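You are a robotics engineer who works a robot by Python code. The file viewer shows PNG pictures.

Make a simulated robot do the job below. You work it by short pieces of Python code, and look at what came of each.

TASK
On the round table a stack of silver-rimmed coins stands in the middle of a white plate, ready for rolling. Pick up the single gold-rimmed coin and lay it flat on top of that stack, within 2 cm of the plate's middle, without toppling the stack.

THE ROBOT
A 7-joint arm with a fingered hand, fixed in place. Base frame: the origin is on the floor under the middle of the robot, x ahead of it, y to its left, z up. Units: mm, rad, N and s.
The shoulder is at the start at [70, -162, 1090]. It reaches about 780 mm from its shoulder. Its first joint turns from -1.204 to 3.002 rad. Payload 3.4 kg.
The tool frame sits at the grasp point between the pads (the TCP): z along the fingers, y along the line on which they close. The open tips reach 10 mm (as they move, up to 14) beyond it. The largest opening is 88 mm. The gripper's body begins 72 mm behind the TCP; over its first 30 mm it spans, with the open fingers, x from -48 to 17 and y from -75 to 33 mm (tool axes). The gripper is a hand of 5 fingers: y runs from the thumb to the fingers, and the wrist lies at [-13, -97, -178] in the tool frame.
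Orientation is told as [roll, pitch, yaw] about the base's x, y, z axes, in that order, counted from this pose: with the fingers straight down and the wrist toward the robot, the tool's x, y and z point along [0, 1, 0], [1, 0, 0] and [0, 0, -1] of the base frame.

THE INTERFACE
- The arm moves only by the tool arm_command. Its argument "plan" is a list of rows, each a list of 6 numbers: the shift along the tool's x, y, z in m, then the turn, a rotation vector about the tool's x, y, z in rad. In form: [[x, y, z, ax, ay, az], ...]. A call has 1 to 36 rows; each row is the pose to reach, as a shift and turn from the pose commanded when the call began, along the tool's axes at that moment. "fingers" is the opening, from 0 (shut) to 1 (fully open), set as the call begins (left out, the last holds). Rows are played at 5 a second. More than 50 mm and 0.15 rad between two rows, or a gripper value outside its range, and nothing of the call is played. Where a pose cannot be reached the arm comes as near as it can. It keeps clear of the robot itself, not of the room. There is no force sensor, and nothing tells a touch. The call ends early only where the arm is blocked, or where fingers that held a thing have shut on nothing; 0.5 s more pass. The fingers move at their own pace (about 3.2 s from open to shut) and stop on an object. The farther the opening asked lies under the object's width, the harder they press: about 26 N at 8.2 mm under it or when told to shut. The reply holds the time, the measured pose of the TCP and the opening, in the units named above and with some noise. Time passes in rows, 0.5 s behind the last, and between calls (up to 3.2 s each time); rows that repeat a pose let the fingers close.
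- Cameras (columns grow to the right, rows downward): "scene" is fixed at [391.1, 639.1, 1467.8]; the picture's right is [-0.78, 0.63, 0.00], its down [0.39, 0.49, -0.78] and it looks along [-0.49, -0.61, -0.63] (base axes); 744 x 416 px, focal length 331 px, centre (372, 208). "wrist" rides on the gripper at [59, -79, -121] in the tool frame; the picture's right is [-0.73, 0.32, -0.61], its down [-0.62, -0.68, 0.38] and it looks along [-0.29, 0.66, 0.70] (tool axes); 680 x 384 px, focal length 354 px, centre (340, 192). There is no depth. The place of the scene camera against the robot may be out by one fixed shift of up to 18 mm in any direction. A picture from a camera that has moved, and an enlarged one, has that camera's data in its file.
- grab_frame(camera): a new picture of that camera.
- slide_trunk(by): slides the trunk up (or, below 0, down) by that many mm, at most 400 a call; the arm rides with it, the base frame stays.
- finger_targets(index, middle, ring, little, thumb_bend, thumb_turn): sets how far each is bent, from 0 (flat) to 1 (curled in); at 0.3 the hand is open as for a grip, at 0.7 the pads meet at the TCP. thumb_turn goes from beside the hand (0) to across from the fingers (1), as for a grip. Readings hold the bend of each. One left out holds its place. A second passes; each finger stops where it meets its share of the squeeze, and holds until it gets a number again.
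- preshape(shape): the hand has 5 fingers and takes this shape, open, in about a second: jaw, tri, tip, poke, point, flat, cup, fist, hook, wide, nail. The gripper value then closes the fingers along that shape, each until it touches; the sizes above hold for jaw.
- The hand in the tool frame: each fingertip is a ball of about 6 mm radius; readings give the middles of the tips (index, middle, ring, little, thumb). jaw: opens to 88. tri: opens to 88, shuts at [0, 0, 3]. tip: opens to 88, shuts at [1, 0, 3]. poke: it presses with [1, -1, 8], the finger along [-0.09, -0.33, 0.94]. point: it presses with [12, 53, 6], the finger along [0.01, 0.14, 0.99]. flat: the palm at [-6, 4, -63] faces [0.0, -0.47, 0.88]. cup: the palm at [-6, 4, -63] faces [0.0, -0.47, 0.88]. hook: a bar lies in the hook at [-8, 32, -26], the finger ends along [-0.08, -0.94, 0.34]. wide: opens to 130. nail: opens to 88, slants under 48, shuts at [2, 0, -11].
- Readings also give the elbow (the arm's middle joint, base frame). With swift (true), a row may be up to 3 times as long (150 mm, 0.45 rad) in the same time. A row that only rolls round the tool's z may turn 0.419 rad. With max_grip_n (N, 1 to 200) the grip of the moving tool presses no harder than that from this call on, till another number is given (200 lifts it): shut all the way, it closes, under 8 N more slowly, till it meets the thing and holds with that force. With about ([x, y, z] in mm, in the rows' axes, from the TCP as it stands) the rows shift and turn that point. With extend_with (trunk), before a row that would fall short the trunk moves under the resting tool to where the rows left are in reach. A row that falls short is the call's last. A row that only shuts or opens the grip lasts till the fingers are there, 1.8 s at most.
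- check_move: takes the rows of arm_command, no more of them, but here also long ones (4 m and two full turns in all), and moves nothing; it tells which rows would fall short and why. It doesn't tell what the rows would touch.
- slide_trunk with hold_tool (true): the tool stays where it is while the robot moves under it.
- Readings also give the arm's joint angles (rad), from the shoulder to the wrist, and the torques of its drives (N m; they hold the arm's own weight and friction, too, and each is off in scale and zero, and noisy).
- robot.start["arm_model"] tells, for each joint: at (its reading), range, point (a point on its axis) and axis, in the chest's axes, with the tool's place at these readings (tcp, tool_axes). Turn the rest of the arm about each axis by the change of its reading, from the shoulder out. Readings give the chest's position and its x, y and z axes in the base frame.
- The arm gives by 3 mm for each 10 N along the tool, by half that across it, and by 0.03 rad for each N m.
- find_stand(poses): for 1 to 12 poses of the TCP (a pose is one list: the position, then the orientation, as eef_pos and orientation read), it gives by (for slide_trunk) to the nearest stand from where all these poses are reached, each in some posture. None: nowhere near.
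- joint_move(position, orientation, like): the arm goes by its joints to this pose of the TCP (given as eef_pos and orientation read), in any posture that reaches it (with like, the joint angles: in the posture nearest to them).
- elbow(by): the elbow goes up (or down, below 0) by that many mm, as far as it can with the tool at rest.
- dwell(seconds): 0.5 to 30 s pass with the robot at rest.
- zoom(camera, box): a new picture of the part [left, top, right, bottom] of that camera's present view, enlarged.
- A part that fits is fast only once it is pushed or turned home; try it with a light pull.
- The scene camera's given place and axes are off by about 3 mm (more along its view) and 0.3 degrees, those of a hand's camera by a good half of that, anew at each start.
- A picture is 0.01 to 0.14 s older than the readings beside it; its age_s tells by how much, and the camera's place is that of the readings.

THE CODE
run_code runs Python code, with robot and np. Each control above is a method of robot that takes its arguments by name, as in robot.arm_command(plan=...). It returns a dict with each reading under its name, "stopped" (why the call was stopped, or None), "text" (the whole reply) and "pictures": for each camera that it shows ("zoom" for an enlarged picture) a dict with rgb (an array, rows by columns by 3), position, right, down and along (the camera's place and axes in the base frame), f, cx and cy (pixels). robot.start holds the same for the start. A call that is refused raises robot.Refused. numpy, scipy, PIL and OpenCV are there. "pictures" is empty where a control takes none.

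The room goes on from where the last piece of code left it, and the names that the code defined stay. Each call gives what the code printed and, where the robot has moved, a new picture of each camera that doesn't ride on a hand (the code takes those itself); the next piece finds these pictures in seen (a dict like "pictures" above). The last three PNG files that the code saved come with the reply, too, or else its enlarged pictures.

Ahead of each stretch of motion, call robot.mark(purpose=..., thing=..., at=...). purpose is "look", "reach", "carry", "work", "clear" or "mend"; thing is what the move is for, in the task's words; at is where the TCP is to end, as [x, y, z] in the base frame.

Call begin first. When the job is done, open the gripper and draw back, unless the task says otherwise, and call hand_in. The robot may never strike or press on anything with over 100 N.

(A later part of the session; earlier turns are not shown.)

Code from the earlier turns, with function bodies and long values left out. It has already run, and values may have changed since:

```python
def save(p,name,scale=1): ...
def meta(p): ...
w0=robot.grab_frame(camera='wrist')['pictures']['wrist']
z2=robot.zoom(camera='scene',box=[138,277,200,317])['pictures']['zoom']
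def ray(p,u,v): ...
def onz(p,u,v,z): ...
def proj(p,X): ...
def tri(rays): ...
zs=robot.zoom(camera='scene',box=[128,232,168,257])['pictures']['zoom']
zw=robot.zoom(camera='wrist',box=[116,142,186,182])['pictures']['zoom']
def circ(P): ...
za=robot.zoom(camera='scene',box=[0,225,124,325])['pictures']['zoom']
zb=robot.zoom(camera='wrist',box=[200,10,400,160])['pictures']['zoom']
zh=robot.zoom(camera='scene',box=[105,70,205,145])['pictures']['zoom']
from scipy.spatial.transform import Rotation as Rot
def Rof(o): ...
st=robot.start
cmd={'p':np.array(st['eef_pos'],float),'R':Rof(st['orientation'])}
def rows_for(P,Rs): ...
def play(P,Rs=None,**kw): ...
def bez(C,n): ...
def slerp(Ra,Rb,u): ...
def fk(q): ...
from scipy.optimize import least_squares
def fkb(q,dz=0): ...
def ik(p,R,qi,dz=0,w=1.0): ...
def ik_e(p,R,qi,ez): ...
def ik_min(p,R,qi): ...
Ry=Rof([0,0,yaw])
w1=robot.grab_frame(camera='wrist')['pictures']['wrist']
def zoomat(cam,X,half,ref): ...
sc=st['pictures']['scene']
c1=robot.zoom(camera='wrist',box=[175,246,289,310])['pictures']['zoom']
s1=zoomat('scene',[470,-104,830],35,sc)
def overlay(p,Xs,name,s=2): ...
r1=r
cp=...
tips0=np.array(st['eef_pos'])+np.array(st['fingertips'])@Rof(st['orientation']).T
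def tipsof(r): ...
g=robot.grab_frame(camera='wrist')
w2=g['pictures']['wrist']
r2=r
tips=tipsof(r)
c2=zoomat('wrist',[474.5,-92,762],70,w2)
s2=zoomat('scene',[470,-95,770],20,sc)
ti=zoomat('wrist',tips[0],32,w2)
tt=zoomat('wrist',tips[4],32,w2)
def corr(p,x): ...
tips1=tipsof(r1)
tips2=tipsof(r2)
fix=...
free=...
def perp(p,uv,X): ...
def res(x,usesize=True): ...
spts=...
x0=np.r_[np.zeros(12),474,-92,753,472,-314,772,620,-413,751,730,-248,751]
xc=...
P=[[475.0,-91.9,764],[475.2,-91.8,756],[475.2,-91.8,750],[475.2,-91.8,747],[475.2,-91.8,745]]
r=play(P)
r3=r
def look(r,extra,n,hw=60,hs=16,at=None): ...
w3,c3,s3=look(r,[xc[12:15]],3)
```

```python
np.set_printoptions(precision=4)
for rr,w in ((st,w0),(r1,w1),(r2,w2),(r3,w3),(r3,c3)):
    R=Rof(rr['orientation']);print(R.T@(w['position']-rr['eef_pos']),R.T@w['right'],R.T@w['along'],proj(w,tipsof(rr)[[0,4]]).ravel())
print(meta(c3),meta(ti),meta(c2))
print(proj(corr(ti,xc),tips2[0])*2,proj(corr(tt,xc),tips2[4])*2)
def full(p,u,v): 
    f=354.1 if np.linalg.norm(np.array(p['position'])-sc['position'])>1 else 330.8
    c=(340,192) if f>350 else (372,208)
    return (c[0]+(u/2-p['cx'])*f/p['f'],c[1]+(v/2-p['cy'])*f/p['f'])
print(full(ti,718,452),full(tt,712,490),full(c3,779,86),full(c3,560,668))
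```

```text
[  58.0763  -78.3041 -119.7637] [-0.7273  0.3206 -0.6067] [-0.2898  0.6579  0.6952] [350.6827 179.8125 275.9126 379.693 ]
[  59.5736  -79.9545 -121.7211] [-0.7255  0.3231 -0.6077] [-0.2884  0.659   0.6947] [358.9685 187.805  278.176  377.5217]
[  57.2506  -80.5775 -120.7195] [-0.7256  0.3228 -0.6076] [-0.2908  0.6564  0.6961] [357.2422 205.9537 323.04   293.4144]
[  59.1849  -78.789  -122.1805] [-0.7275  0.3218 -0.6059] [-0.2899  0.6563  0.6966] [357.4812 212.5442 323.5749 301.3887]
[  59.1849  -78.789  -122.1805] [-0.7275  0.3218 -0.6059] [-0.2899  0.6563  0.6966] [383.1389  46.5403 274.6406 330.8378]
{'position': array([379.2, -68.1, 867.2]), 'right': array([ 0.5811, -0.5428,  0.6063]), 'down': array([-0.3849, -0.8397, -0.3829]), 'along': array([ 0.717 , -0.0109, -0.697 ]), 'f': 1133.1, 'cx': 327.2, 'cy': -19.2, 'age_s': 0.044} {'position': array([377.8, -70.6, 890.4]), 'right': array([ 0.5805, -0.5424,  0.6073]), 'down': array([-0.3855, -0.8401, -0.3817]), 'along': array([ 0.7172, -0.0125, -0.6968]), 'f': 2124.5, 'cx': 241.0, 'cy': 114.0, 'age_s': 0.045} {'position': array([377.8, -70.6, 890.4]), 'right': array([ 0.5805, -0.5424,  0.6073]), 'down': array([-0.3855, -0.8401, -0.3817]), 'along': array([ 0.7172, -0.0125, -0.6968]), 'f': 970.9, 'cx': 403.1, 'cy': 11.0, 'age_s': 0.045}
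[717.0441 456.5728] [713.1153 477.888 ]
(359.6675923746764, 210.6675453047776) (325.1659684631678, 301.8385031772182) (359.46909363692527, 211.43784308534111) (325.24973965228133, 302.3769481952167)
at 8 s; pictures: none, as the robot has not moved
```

```python
Ms=[Rof(rr['orientation']).T@np.array([w['right'],w['down'],w['along']]).T for rr,w in ((st,w0),(r1,w1),(r2,w2),(r3,w3))]
Mt=Rot.from_matrix(np.mean(Ms,0)).as_matrix();pt=np.array([58.8,-79.2,-121.0])
def rigid(p,rr):
    R=Rof(rr['orientation']);p['position']=np.array(rr['eef_pos'])+R@pt;p['right'],p['down'],p['along']=(R@Mt).T;return p
for rr,ps in ((st,[w0,zw,zb]),(r1,[w1,c1]),(r2,[w2,c2,ti,tt]),(r3,[w3,c3])):
    for p in ps: rigid(p,rr)
tips3=tipsof(r3)
fix+=[(c3,tips3[0],(779,86),.4),(c3,tips3[4],(560,668),.4),(s3,tips3[0],(535,615),.5),(s3,tips3[4],(947,265),.5)]
free+=[(c3,0,(624,375),.4),(s3,0,(775,461),.3)]
for us in (False,True):
    s=least_squares(res,x0,args=(us,),x_scale='jac');xc=s.x
    sd=np.sqrt(np.diag(np.linalg.inv(s.jac.T@s.jac)))
    print(s.cost,xc[:3],xc[3:6]*1000,xc[6:9],xc[9:12]*1000);print(xc[12:].reshape(-1,3));print(sd[12:18])
print((tips3[0]+tips3[4])/2, Rof(r3['orientation']).T@(xc[12:15]-r3['eef_pos']))
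def look(r,extra,n,hw=60,hs=16,at=None):
    w=rigid(robot.grab_frame(camera='wrist')['pictures']['wrist'],r)
    t=tipsof(r);m=(t[0]+t[4])/2 if at is None else np.array(at)
    c=rigid(zoomat('wrist',m,hw,corr(w,xc)),r);overlay(corr(c,xc),[t[0],t[4]]+extra,f'c{n}.png')
    s=zoomat('scene',m,hs,corr(sc,xc));overlay(corr(s,xc),[t[0],t[4]]+extra,f's{n}.png')
    print('tips',t[0],t[4])
    return w,c,s
```

```text
17.619774665978113 [-3.6786  4.7465 -0.0408] [-0.2141  1.023  -3.5143] [ 0.0163 -0.4716  0.6792] [-1.2055 -2.3989  1.2105]
[[ 474.4991  -91.5167  751.5656]
 [ 473.443  -311.7368  769.3151]
 [ 624.2546 -412.263   750.161 ]
 [ 733.0814 -244.9019  750.1806]]
[0.295  0.3475 0.4837 0.6012 1.0419 0.8775]
17.68620105803327 [-3.7395  4.8563  0.0462] [-0.1305  1.0271 -3.4603] [ 0.0414 -0.4168  0.8995] [-1.0589 -2.6027  1.2914]
[[ 474.4845  -91.4877  751.6372]
 [ 473.4391 -311.7692  769.3079]
 [ 624.2085 -412.2223  750.2093]
 [ 733.0238 -244.8947  750.2272]]
[0.2919 0.3382 0.4402 0.5954 1.0304 0.845 ]
[474.5922 -90.9975 756.8489] [ 0.4962 -0.1357 -6.6375]
at 8 s; pictures: none, as the robot has not moved
```

```python
robot.mark(purpose='reach',thing='gold-rimmed coin',at=[475.1,-92.1,743.5])
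r=play([[475.1,-92.1,743.5]]);r4=r
w4,c4,s4=look(r,[xc[12:15]],4)
```

```text
time_s: 8.8
eef_pos: [474.9, -91.9, 744.6]
orientation: [0.0, -0.002, 0.4]
finger_gap: 34.0
shape: nail
bend: [0.64, 0.93, 0.95, 0.96, 0.44, 1.0]
fingertips: [[0.9, 23.1, -11.2], [-7.1, -3.4, -38.7], [-21.5, -6.0, -46.0], [-31.1, -7.3, -52.4], [0.9, -22.8, -12.5]]
joint angles: [1.269, 0.808, -1.805, 1.983, 0.557, -0.901, 1.169]
joint torques: [7.37, 0.93, 3.24, 2.3, 0.02, -0.07, -0.11]
elbow: [291.0, -364.9, 1014.6]
joints allow a turn about the tool's z of: [2.269, -0.524]
trunk travel left (down, up): [-577.0, 363.0]
chest position: [-0.4, -1.0, 1090.1]
chest axes: [[1.0, 0.0, -0.0003], [0.0, 1.0, 0.0016], [0.0003, -0.0016, 1.0]]
stopped None cmd [475.1 -92.1 743.5]
tips [495.8054 -82.0842 755.8462] [453.5263 -99.9595 757.0544]
at 9 s; pictures: scene, c4.png, s4.png
```

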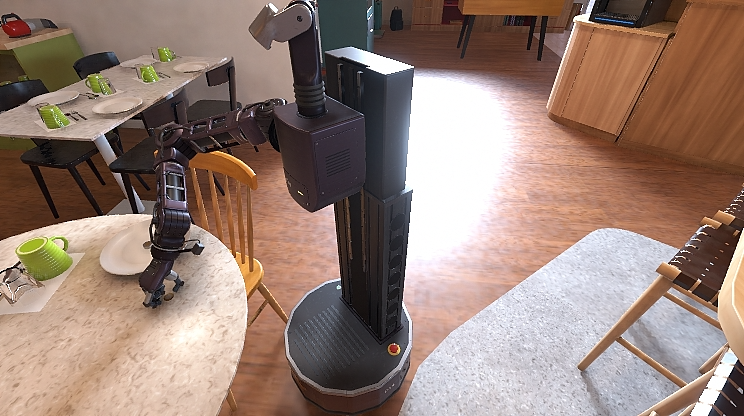

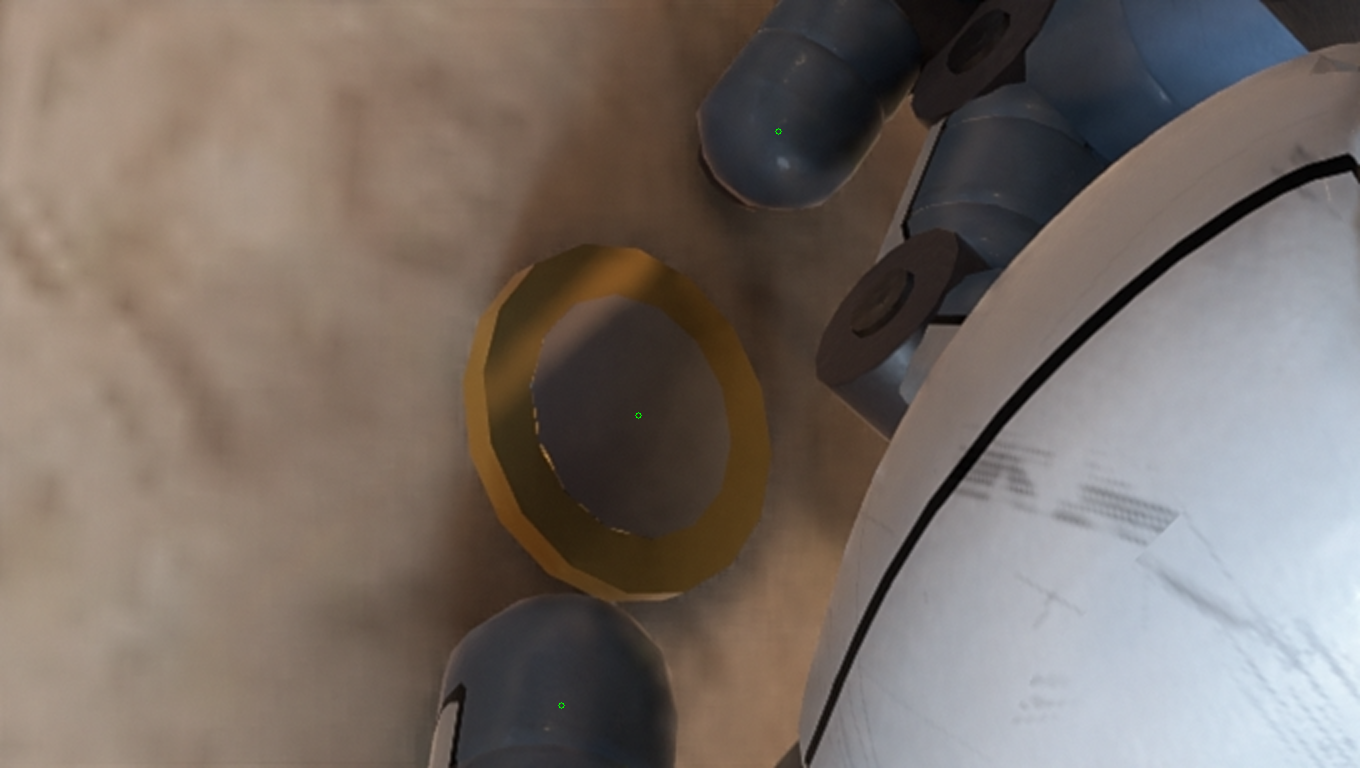

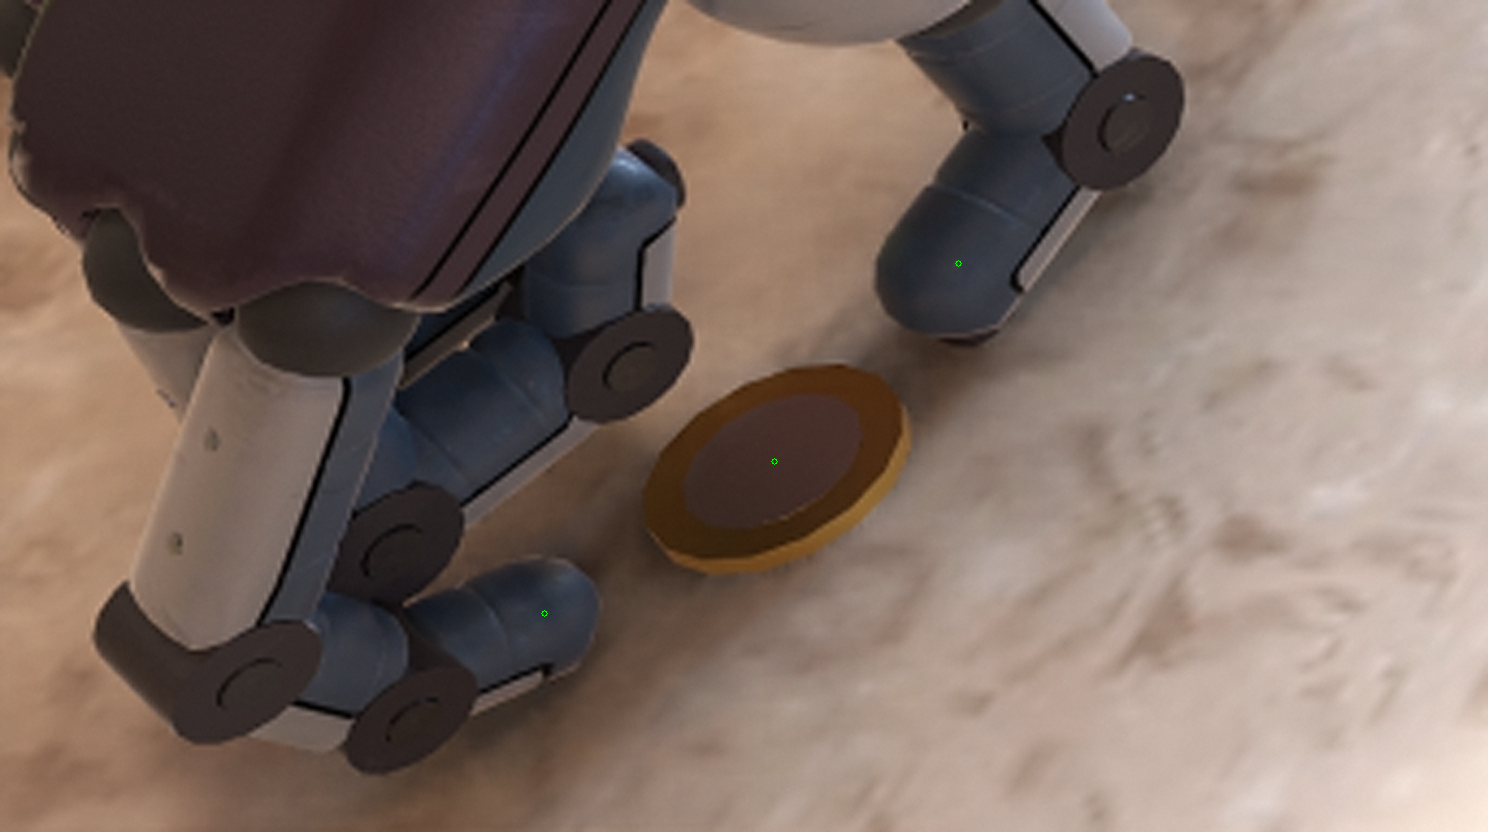

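```python
r=play([cmd['p']],fingers=0,max_grip_n=5);r5=r
w5,c5,s5=look(r,[xc[12:15]],5)
```

```text
time_s: 11.0
eef_pos: [474.1, -93.3, 745.2]
orientation: [0.001, 0.0, 0.402]
finger_gap: 18.3
shape: nail
bend: [0.73, 0.96, 0.97, 0.99, 0.5, 1.0]
fingertips: [[2.0, 12.1, -11.1], [-6.8, -2.2, -44.2], [-20.9, -5.8, -50.0], [-30.6, -7.6, -54.9], [2.2, -18.5, -11.7]]
joint angles: [1.271, 0.81, -1.805, 1.984, 0.562, -0.902, 1.168]
joint torques: [7.99, 0.59, 3.81, 1.8, -0.33, 0.04, -0.06]
elbow: [291.0, -364.9, 1014.6]
joints allow a turn about the tool's z of: [2.269, -0.524]
trunk travel left (down, up): [-577.0, 363.0]
chest position: [0.0, -1.4, 1090.1]
chest axes: [[1.0, -0.0001, 0.0002], [0.0001, 1.0, 0.0017], [-0.0002, -0.0017, 1.0]]
stopped None cmd [475.1 -92.1 743.5]
tips [484.4572 -86.7354 756.302 ] [456.2186 -98.5245 756.9022]
at 11 s; pictures: scene, c5.png, s5.png
```

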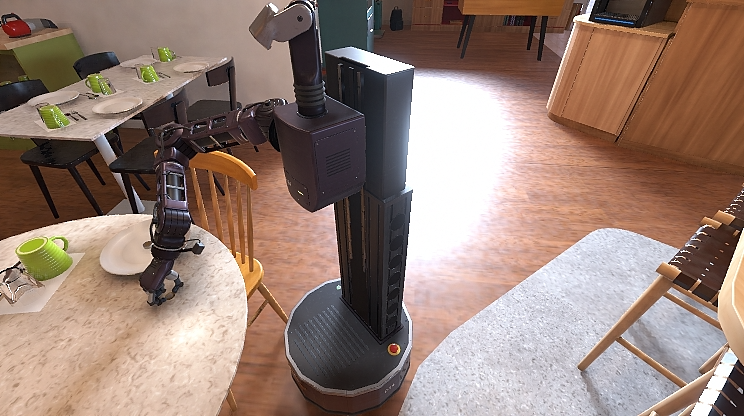

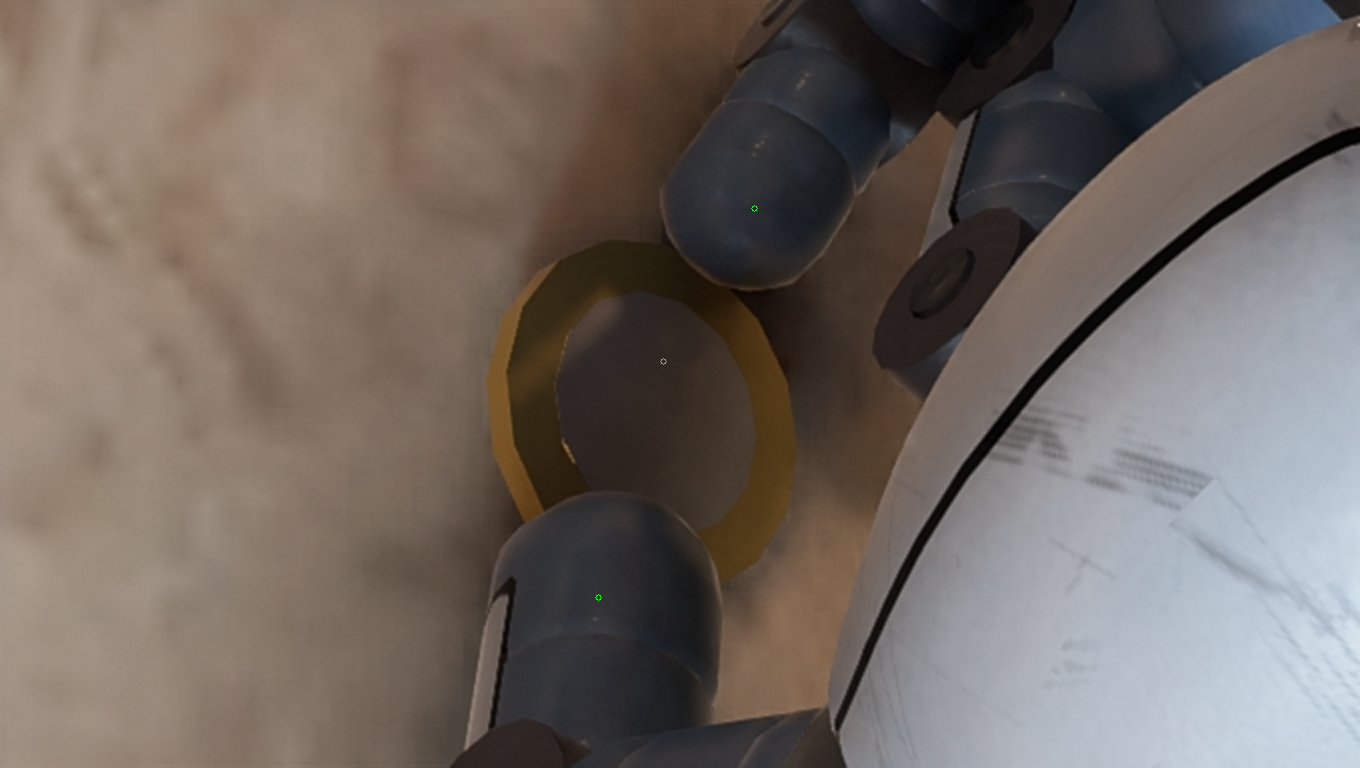

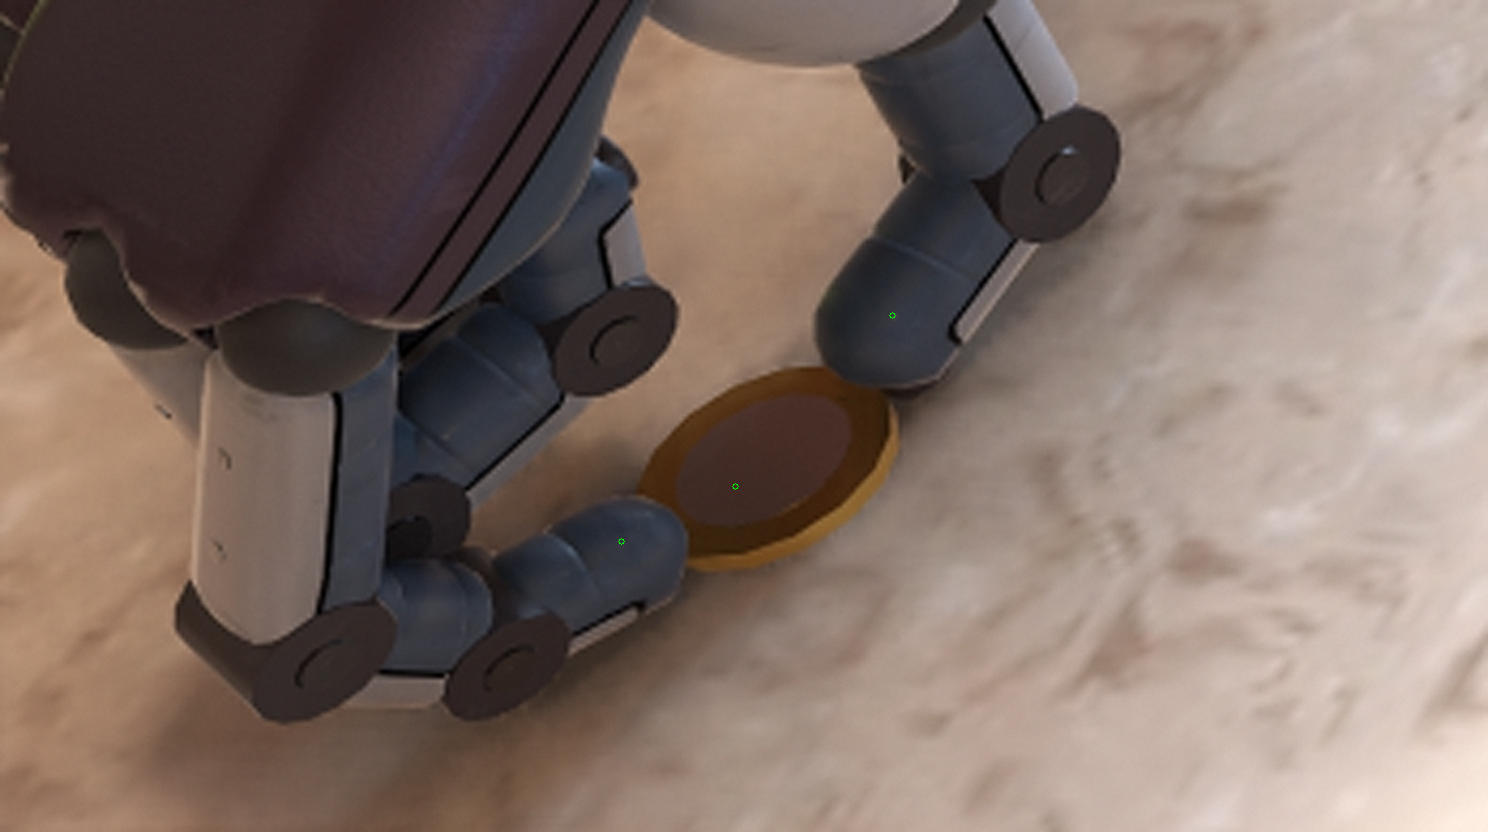

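```python
robot.mark(purpose='carry',thing='gold-rimmed coin',at=[477,-312,766])
r=play([[475.1,-92.1,z] for z in (748,755,763,771,779,787)]);r6=r
w6,c6,s6=look(r,[],6)
```

```text
time_s: 12.6
eef_pos: [476.8, -93.0, 789.3]
orientation: [0.002, 0.001, 0.4]
finger_gap: 17.1
shape: nail
bend: [0.73, 1.0, 1.0, 1.0, 0.5, 1.0]
fingertips: [[2.6, 12.6, -9.9], [-6.8, -2.6, -47.7], [-21.1, -4.5, -52.6], [-30.9, -4.8, -59.1], [2.2, -18.5, -11.7]]
joint angles: [1.384, 0.836, -1.798, 2.063, 0.679, -0.96, 1.141]
joint torques: [9.63, 0.74, 5.24, 2.29, -0.33, 0.17, -0.1]
elbow: [292.7, -370.3, 1041.9]
joints allow a turn about the tool's z of: [2.443, -0.524]
trunk travel left (down, up): [-577.0, 363.0]
chest position: [0.7, -1.8, 1089.2]
chest axes: [[1.0, 0.0, -0.0007], [0.0, 1.0, 0.0017], [0.0007, -0.0017, 1.0]]
stopped None cmd [475.1 -92.1 787. ]
tips [487.4097 -85.713  799.1926] [458.9236 -98.1949 801.0229]
at 13 s; pictures: scene, c6.png, s6.png
```

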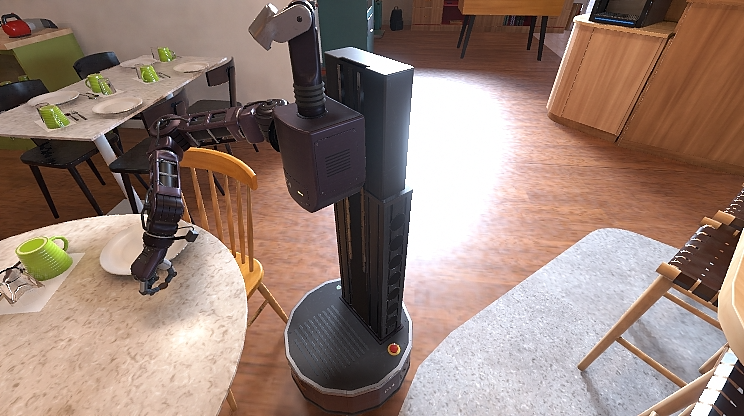

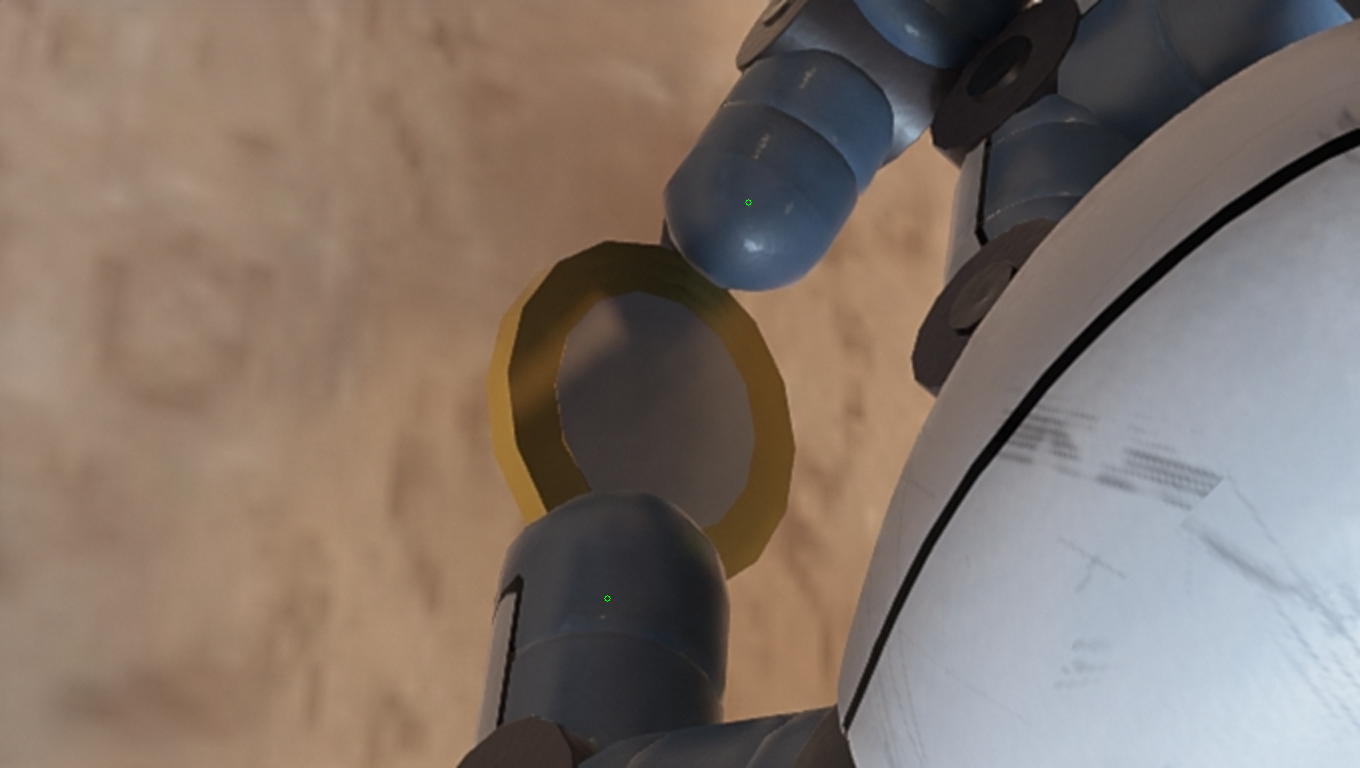

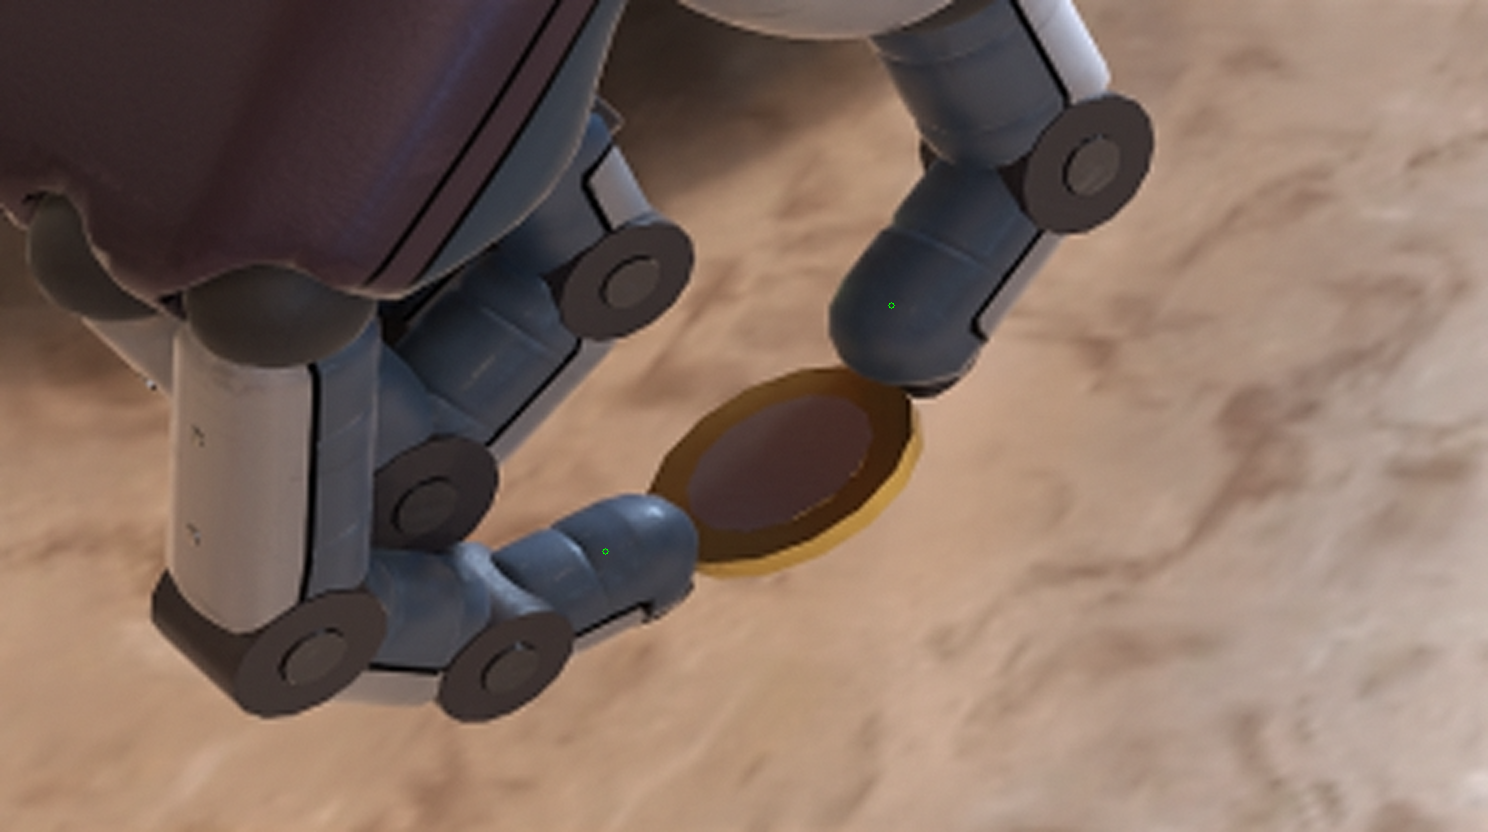

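```python
def intool(X,rr): return Rof(rr['orientation']).T@(np.array(X)-rr['eef_pos'])
X5,e=tri([ray(corr(c5,xc),652/2,411/2),ray(corr(s5,xc),765/2,461/2)]);print(X5,e[0],intool(X5,r5))
cp6=[(608,240),(559,262),(523,308),(508,372),(515,443),(543,507),(760,559),(787,510),(794,447),(785,381),(759,321)]
for dz in (5,6,7,8):
    z=r6['eef_pos'][2]+dz;c,d,e=circ([onz(corr(c6,xc),u/2,v/2,z) for u,v in cp6]);print(dz,intool([*c,z],r6),d,e)
ct=intool(X5,r5);stack=xc[15:18].copy()
tgt=stack+[0,0,2.33]-Ry@ct;print('place',tgt)
P,u=bez([cmd['p'],[475,-110,825],[tgt[0],tgt[1]+10,830],tgt+[0,0,16]],15)
print(P)
print(robot.check_move(plan=[[float(a) for a in r] for r in rows_for(list(P)+[tgt,tgt+[0,0,100]],[Ry]*17)])['text'])
```

```text
[471.5381 -93.4385 751.3083] [-0.0705  0.0602 -0.0693] [ 0.8811 -2.4119 -6.1074]
5 [ 0.4508 -1.7721 -4.9973] 23.303802845057863 0.09511924007743465
6 [ 0.9546 -2.4333 -5.9957] 23.10248303501946 0.09429751207585789
7 [ 1.4584 -3.0945 -6.994 ] 22.90116322495126 0.09347578407429806
8 [ 1.9622 -3.7557 -7.9923] 22.699843414890783 0.09265405607270986
place [ 476.0037 -311.6415  765.5305]
[[ 475.0948  -93.64    789.6156]
 [ 475.0963  -99.7074  795.5928]
 [ 475.124  -111.2147  802.0381]
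 [ 475.179  -127.2927  807.6212]
 [ 475.2564 -146.8092  811.9667]
 [ 475.3505 -168.7248  814.9467]
 [ 475.4555 -192.0646  816.4848]
 [ 475.5658 -215.8791  816.5102]
 [ 475.6758 -239.2162  814.9448]
 [ 475.7796 -261.0913  811.6973]
 [ 475.871  -280.4375  806.671 ]
 [ 475.9427 -296.0111  799.8417]
 [ 475.9871 -306.3444  791.6921]
 [ 476.0024 -310.7988  784.4474]
 [ 476.0037 -311.6415  781.5305]]
every row is in reach
fingertips at the last pose, as now bent (base frame): [[486.0, -304.0, 875.0], [476.0, -319.0, 913.0], [479.0, -333.0, 918.0], [483.0, -342.0, 923.0], [458.0, -317.0, 876.0]]
at 13 s; pictures: scene
```

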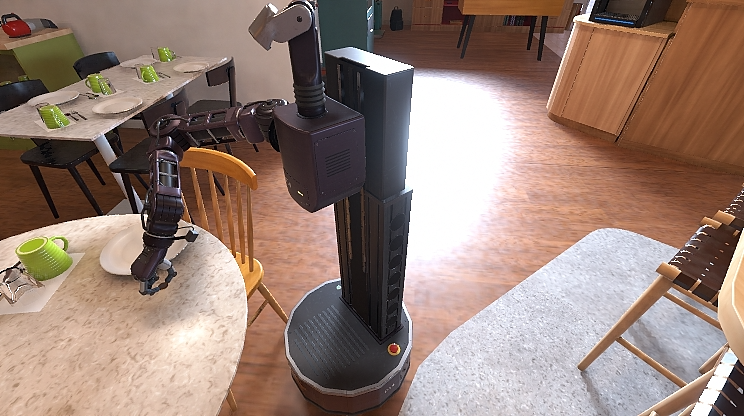

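```python
robot.mark(purpose='carry',thing='gold-rimmed coin',at=[float(a) for a in tgt])
r=play(P);r7=r
w7,c7,s7=look(r,[stack,np.array(r['eef_pos'])+Rof(r['orientation'])@ct],7,hw=60,hs=16,at=stack+[0,0,10])
```

```text
time_s: 16.0
eef_pos: [476.6, -312.0, 782.2]
orientation: [0.0, 0.001, 0.402]
finger_gap: 17.9
shape: nail
bend: [0.73, 1.0, 1.0, 1.0, 0.5, 1.0]
fingertips: [[2.6, 10.4, -10.9], [-6.8, -2.6, -47.7], [-21.5, -3.8, -53.3], [-30.9, -4.8, -59.1], [1.1, -19.5, -11.1]]
joint angles: [1.457, 1.316, -1.895, 1.81, 1.276, -0.522, 0.237]
joint torques: [6.46, 0.59, 5.41, 1.68, -0.16, 0.49, -0.02]
elbow: [170.7, -450.3, 1069.8]
joints allow a turn about the tool's z of: [0.0, 0.0]
trunk travel left (down, up): [-577.0, 363.0]
chest position: [-0.5, -1.6, 1090.5]
chest axes: [[1.0, 0.0, -0.0004], [0.0, 1.0, 0.0023], [0.0004, -0.0023, 1.0]]
stopped None cmd [ 476.0037 -311.6415  781.5305]
tips [ 485.1637 -305.5339  793.0896] [ 458.2344 -318.6129  793.3195]
at 16 s; pictures: scene, c7.png, s7.png
```

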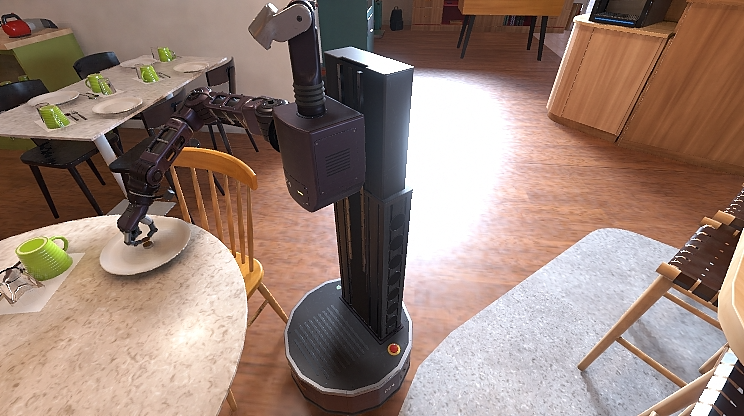

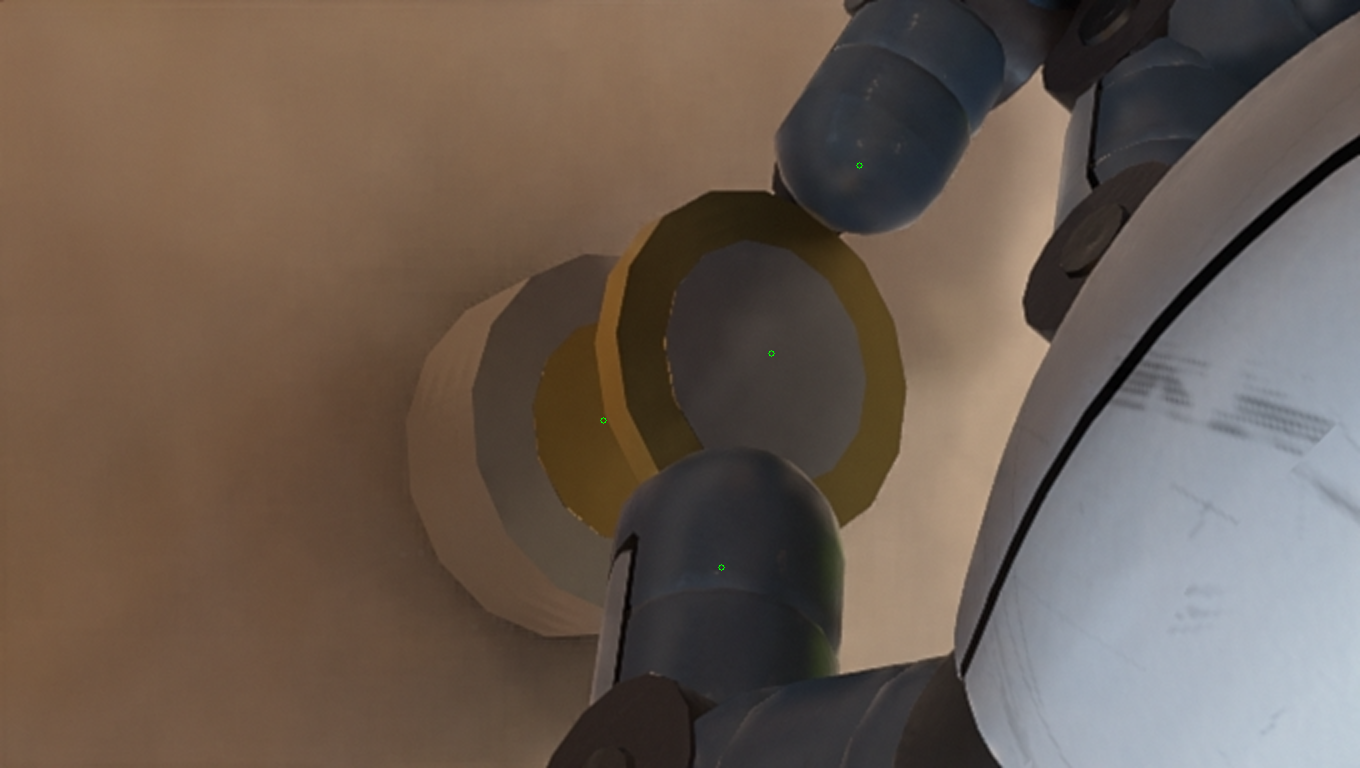

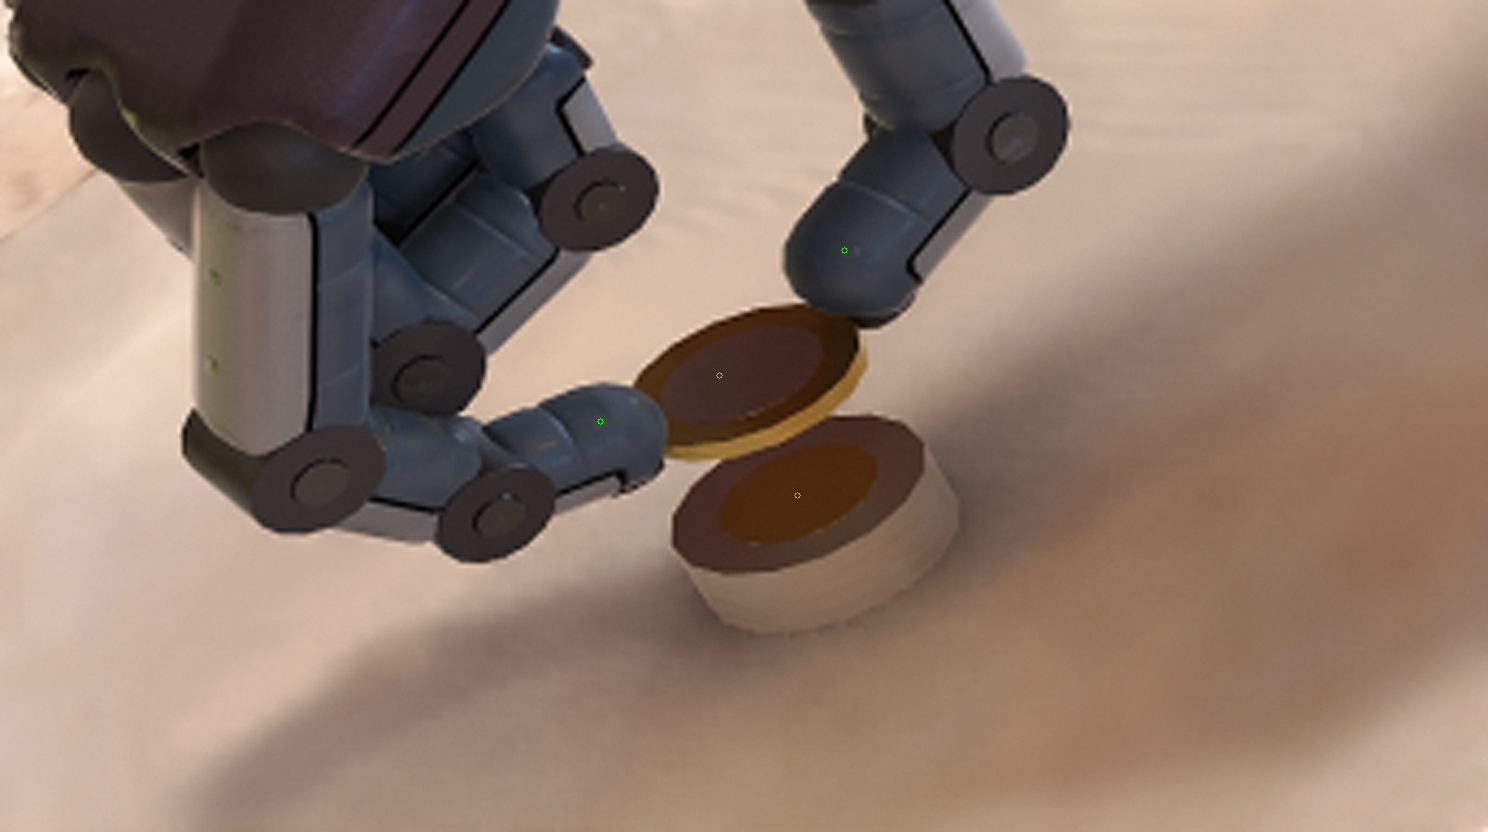

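```python
def fitdisc(obs,D,X0,tilt=False):
    def f(x):
        n=np.array([x[3],x[4],1.]) if tilt else np.array([0,0,1.]);n/=np.linalg.norm(n);out=[]
        for p,pts in obs:
            for u,v in pts:
                o,d=ray(p,u/2,v/2);Y=o+d*((x[:3]-o)@n)/(d@n);out.append(np.linalg.norm(Y-x[:3])-(x[5] if D is None else D)/2)
        return np.r_[out,1e-6*x[3:]]
    s=least_squares(f,np.r_[X0,0,0,24]);return s.x,np.std(s.fun)
C7,S7=corr(c7,xc),corr(s7,xc)
so=[(C7,[(586,254),(531,276),(492,324),(472,391),(476,464),(504,533),(553,586)]),(S7,[(671,527),(687,564),(730,574),(790,566),(851,540),(900,504),(923,464),(917,432),(880,415),(688,488)])]
co=[(C7,[(713,191),(663,216),(629,264),(616,330),(626,403),(770,191),(868,263),(895,324),(906,390),(899,454),(874,505)]),(S7,[(637,381),(675,345),(727,316),(782,304),(860,342),(840,378),(796,412),(740,437),(687,447)])]
for D1,D2 in ((None,None),(25.75,23.25)):
    a,e=fitdisc(so,D1,stack);b,e2=fitdisc(co,D2,stack+[0,0,18],True);print(a,e,b,e2,'delta',a[:3]+[0,0,2.33]-b[:3],intool(b[:3],r7))
```

```text
[ 473.8664 -312.8293  769.0783    0.        0.       24.9286] 0.519662812997845 [ 473.4805 -312.8885  786.9373   -0.0056   -0.0723   24.5202] 0.662009091703602 delta [  0.3859   0.0592 -15.529 ] [ 0.4029 -3.2232 -4.7341]
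[ 474.0162 -313.1803  769.0437    0.        0.        0.    ] 0.5589884903957061 [ 473.3514 -312.394   787.3799   -0.0374   -0.025     0.    ] 0.6943294826526826 delta [  0.6649  -0.7863 -16.0062] [ 0.9085 -3.149  -5.1768]
at 16 s; pictures: none, as the robot has not moved
```

```python
def cen(p,pts,z):
    c,d,e=circ([onz(p,u/2,v/2,z) for u,v in pts]);X=np.array([*c,z]);print('  ',X,d,e);o=np.array(p['position']);return o,(X-o)/np.linalg.norm(X-o)
A,e=tri([cen(p,pts,769.1) for p,pts in so]);print(A,e[0])
B,e=tri([cen(p,pts,787.4) for p,pts in co]);print(B,e[0]);print(A+[0,0,2.33]-B)
```

```text
[ 475.1125 -313.58    769.1   ] 25.994047509780003 0.04128526839003119
   [ 473.3955 -312.686   769.1   ] 25.498955223182243 0.1405414317467837
[ 473.9863 -313.1462  769.4298] [-0.5766  0.2864 -0.4566]
   [ 474.2391 -312.5235  787.4   ] 23.494356951319972 0.10557805045387147
   [ 471.966  -312.0678  787.4   ] 22.571524776013177 0.2103044734226762
[ 472.5062 -311.8902  788.3001] [-0.5812  0.3346 -0.5358]
[  1.48    -1.256  -16.5403]
at 16 s; pictures: none, as the robot has not moved
```

```python
p0=cmd['p'].copy();tgt=p0+[1.0,-1.0,-15.8]
robot.mark(purpose='carry',thing='gold-rimmed coin',at=[float(a) for a in tgt])
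r=play([p0+[.5,-.5,-3],p0+[1,-1,-8],p0+[1,-1,-12],p0+[1,-1,-14.5],tgt]);r8=r
w8,c8,s8=look(r,[A],8,hw=60,hs=16,at=stack+[0,0,10])
```

```text
time_s: 17.2
eef_pos: [476.2, -313.8, 766.9]
orientation: [-0.001, 0.002, 0.399]
finger_gap: 18.4
shape: nail
bend: [0.73, 1.0, 1.0, 1.0, 0.5, 1.0]
fingertips: [[2.6, 10.4, -10.9], [-6.8, -2.6, -47.7], [-21.5, -3.8, -53.3], [-30.9, -4.8, -59.1], [1.1, -19.5, -11.1]]
joint angles: [1.417, 1.295, -1.904, 1.777, 1.253, -0.476, 0.246]
joint torques: [6.68, 0.86, 4.96, 1.53, -0.15, 0.4, -0.04]
elbow: [178.8, -449.3, 1062.9]
joints allow a turn about the tool's z of: [0.0, 0.0]
trunk travel left (down, up): [-577.0, 363.0]
chest position: [-0.6, -1.6, 1090.5]
chest axes: [[1.0, 0.0, -0.0004], [0.0, 1.0, 0.0023], [0.0004, -0.0023, 1.0]]
stopped None cmd [ 477.0037 -312.6415  765.7305]
tips [ 484.7888 -307.3454  777.7766] [ 457.8206 -320.3432  778.0379]
at 17 s; pictures: scene, c8.png, s8.png
```

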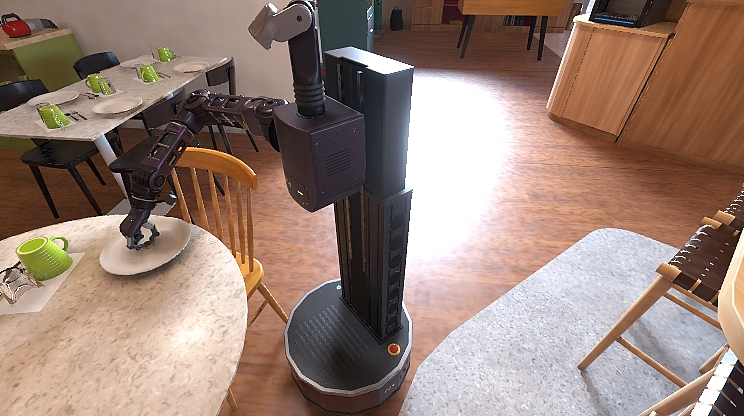

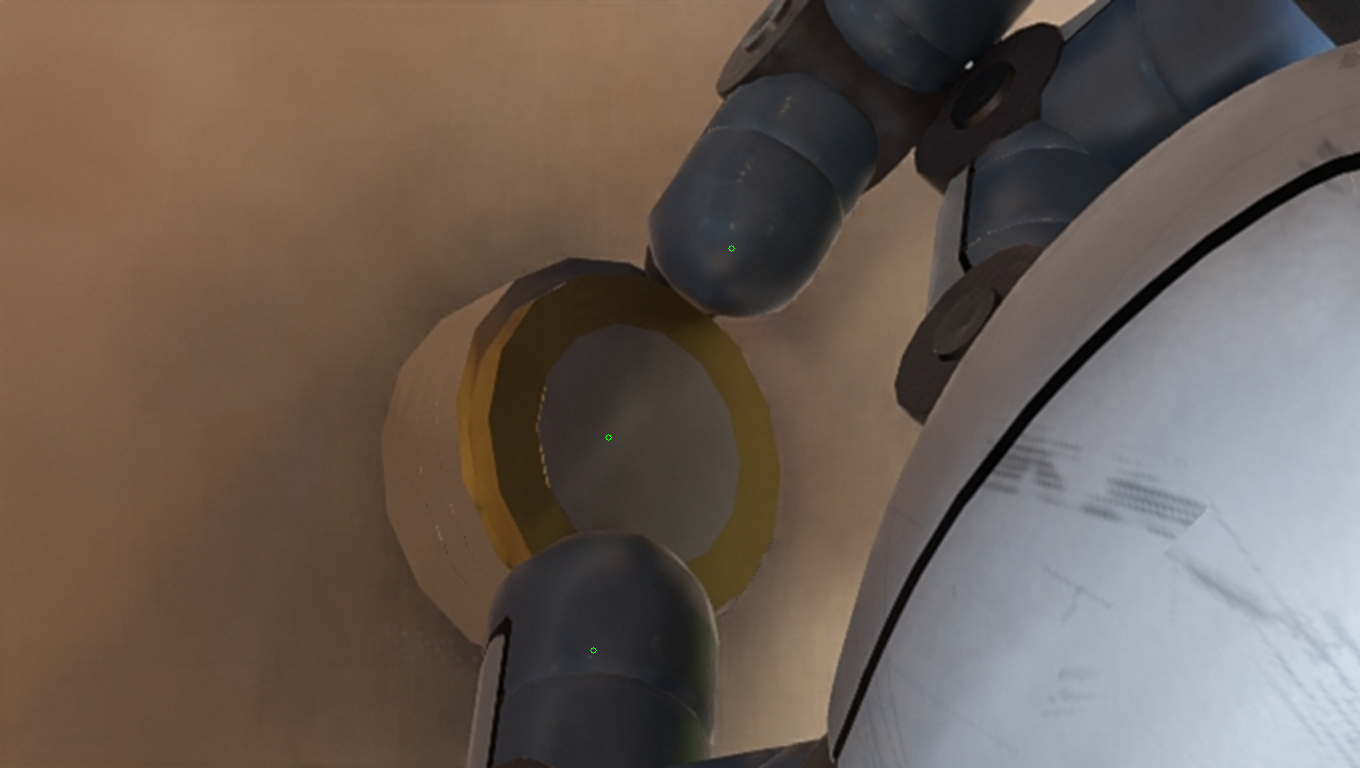

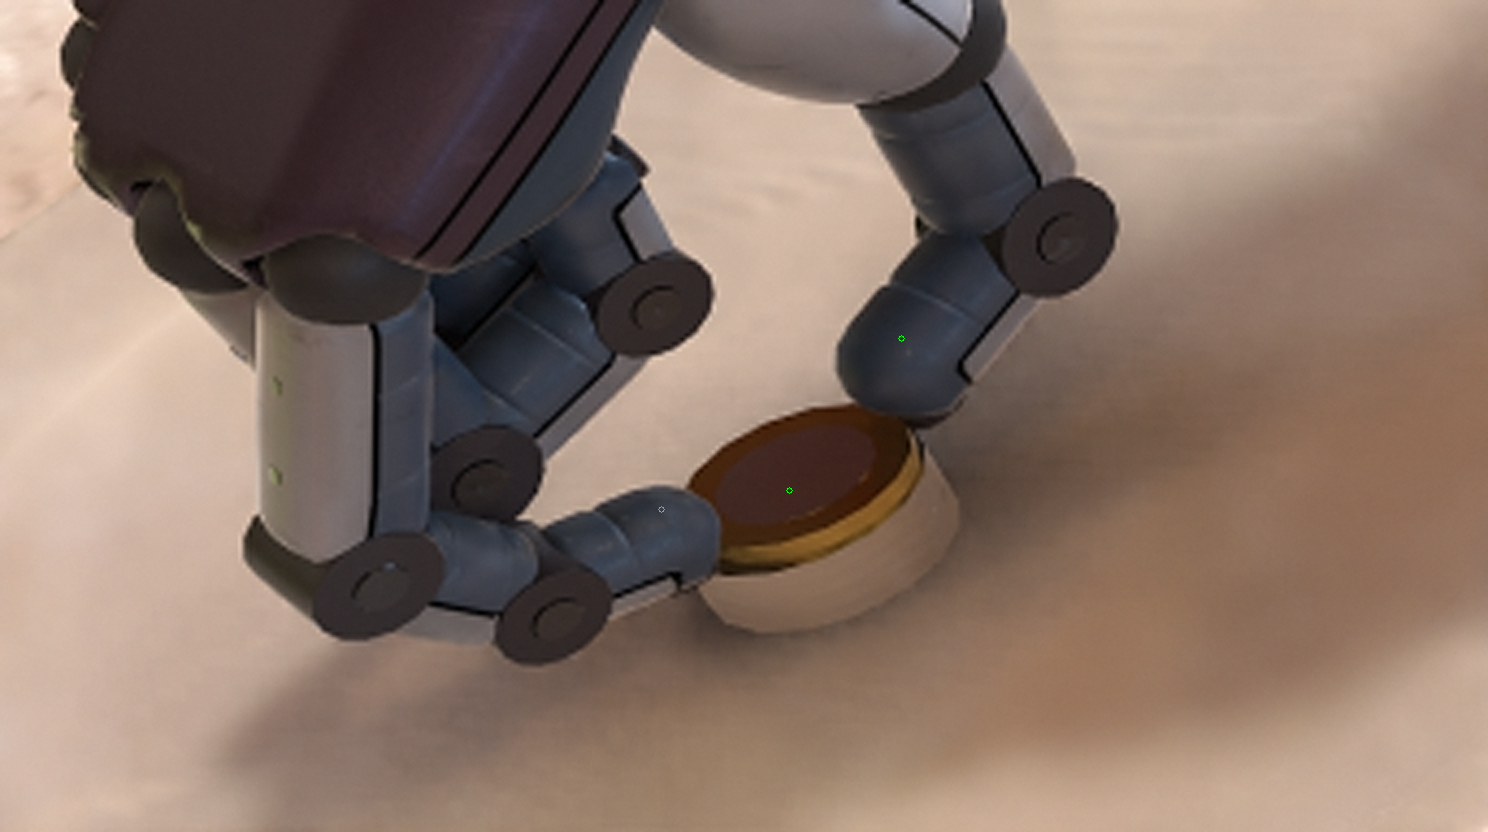

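```python
C8,S8=corr(c8,xc),corr(s8,xc)
so8=[(C8,[(570,257),(515,280),(475,329),(457,398),(462,475),(630,264)]),so[1]]
co8=[(C8,[(584,275),(535,300),(501,349),(489,415),(499,488),(740,346),(768,407),(779,473),(773,537),(748,588)]),(S8,[(690,482),(728,445),(780,416),(835,404),(913,441),(893,477),(849,512),(793,538),(740,547)])]
A8,e=tri([cen(p,pts,769.3) for p,pts in so8]);print(A8,e[0])
B8,e=tri([cen(p,pts,771.8) for p,pts in co8]);print(B8,e[0]);print(A8+[0,0,2.33]-B8)
B8,e=tri([cen(*co8[0],771.8),ray(S8,795/2,475/2)]);A8,e=tri([cen(*so8[0],769.3),ray(S8,798/2,494/2)]);print(A8+[0,0,2.33]-B8)
zz=zoomat('wrist',A8+[-4,4,0],32,corr(w8,xc));save(zz,'zz.png',2)
```

```text
[ 474.7272 -314.0397  769.3   ] 25.821126115052103 0.037596159939143524
   [ 473.3732 -312.4121  769.3   ] 25.491616211734527 0.1405009816511667
[ 473.9827 -313.6753  769.0865] [-0.5318  0.3093 -0.483 ]
   [ 474.0647 -314.4529  771.8   ] 23.601449629423385 0.09677521831290542
   [ 472.4936 -312.3323  771.8   ] 22.62746613022797 0.21798915563717028
[ 473.2391 -314.0237  771.4389] [-0.6399  0.3799 -0.593 ]
[ 0.7436  0.3484 -0.0223]
   [ 474.0647 -314.4529  771.8   ] 23.601449629423385 0.09677521831290542
   [ 474.7272 -314.0397  769.3   ] 25.821126115052103 0.037596159939143524
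[ 0.618   0.4069 -0.031 ]
at 17 s; pictures: zz.png
```

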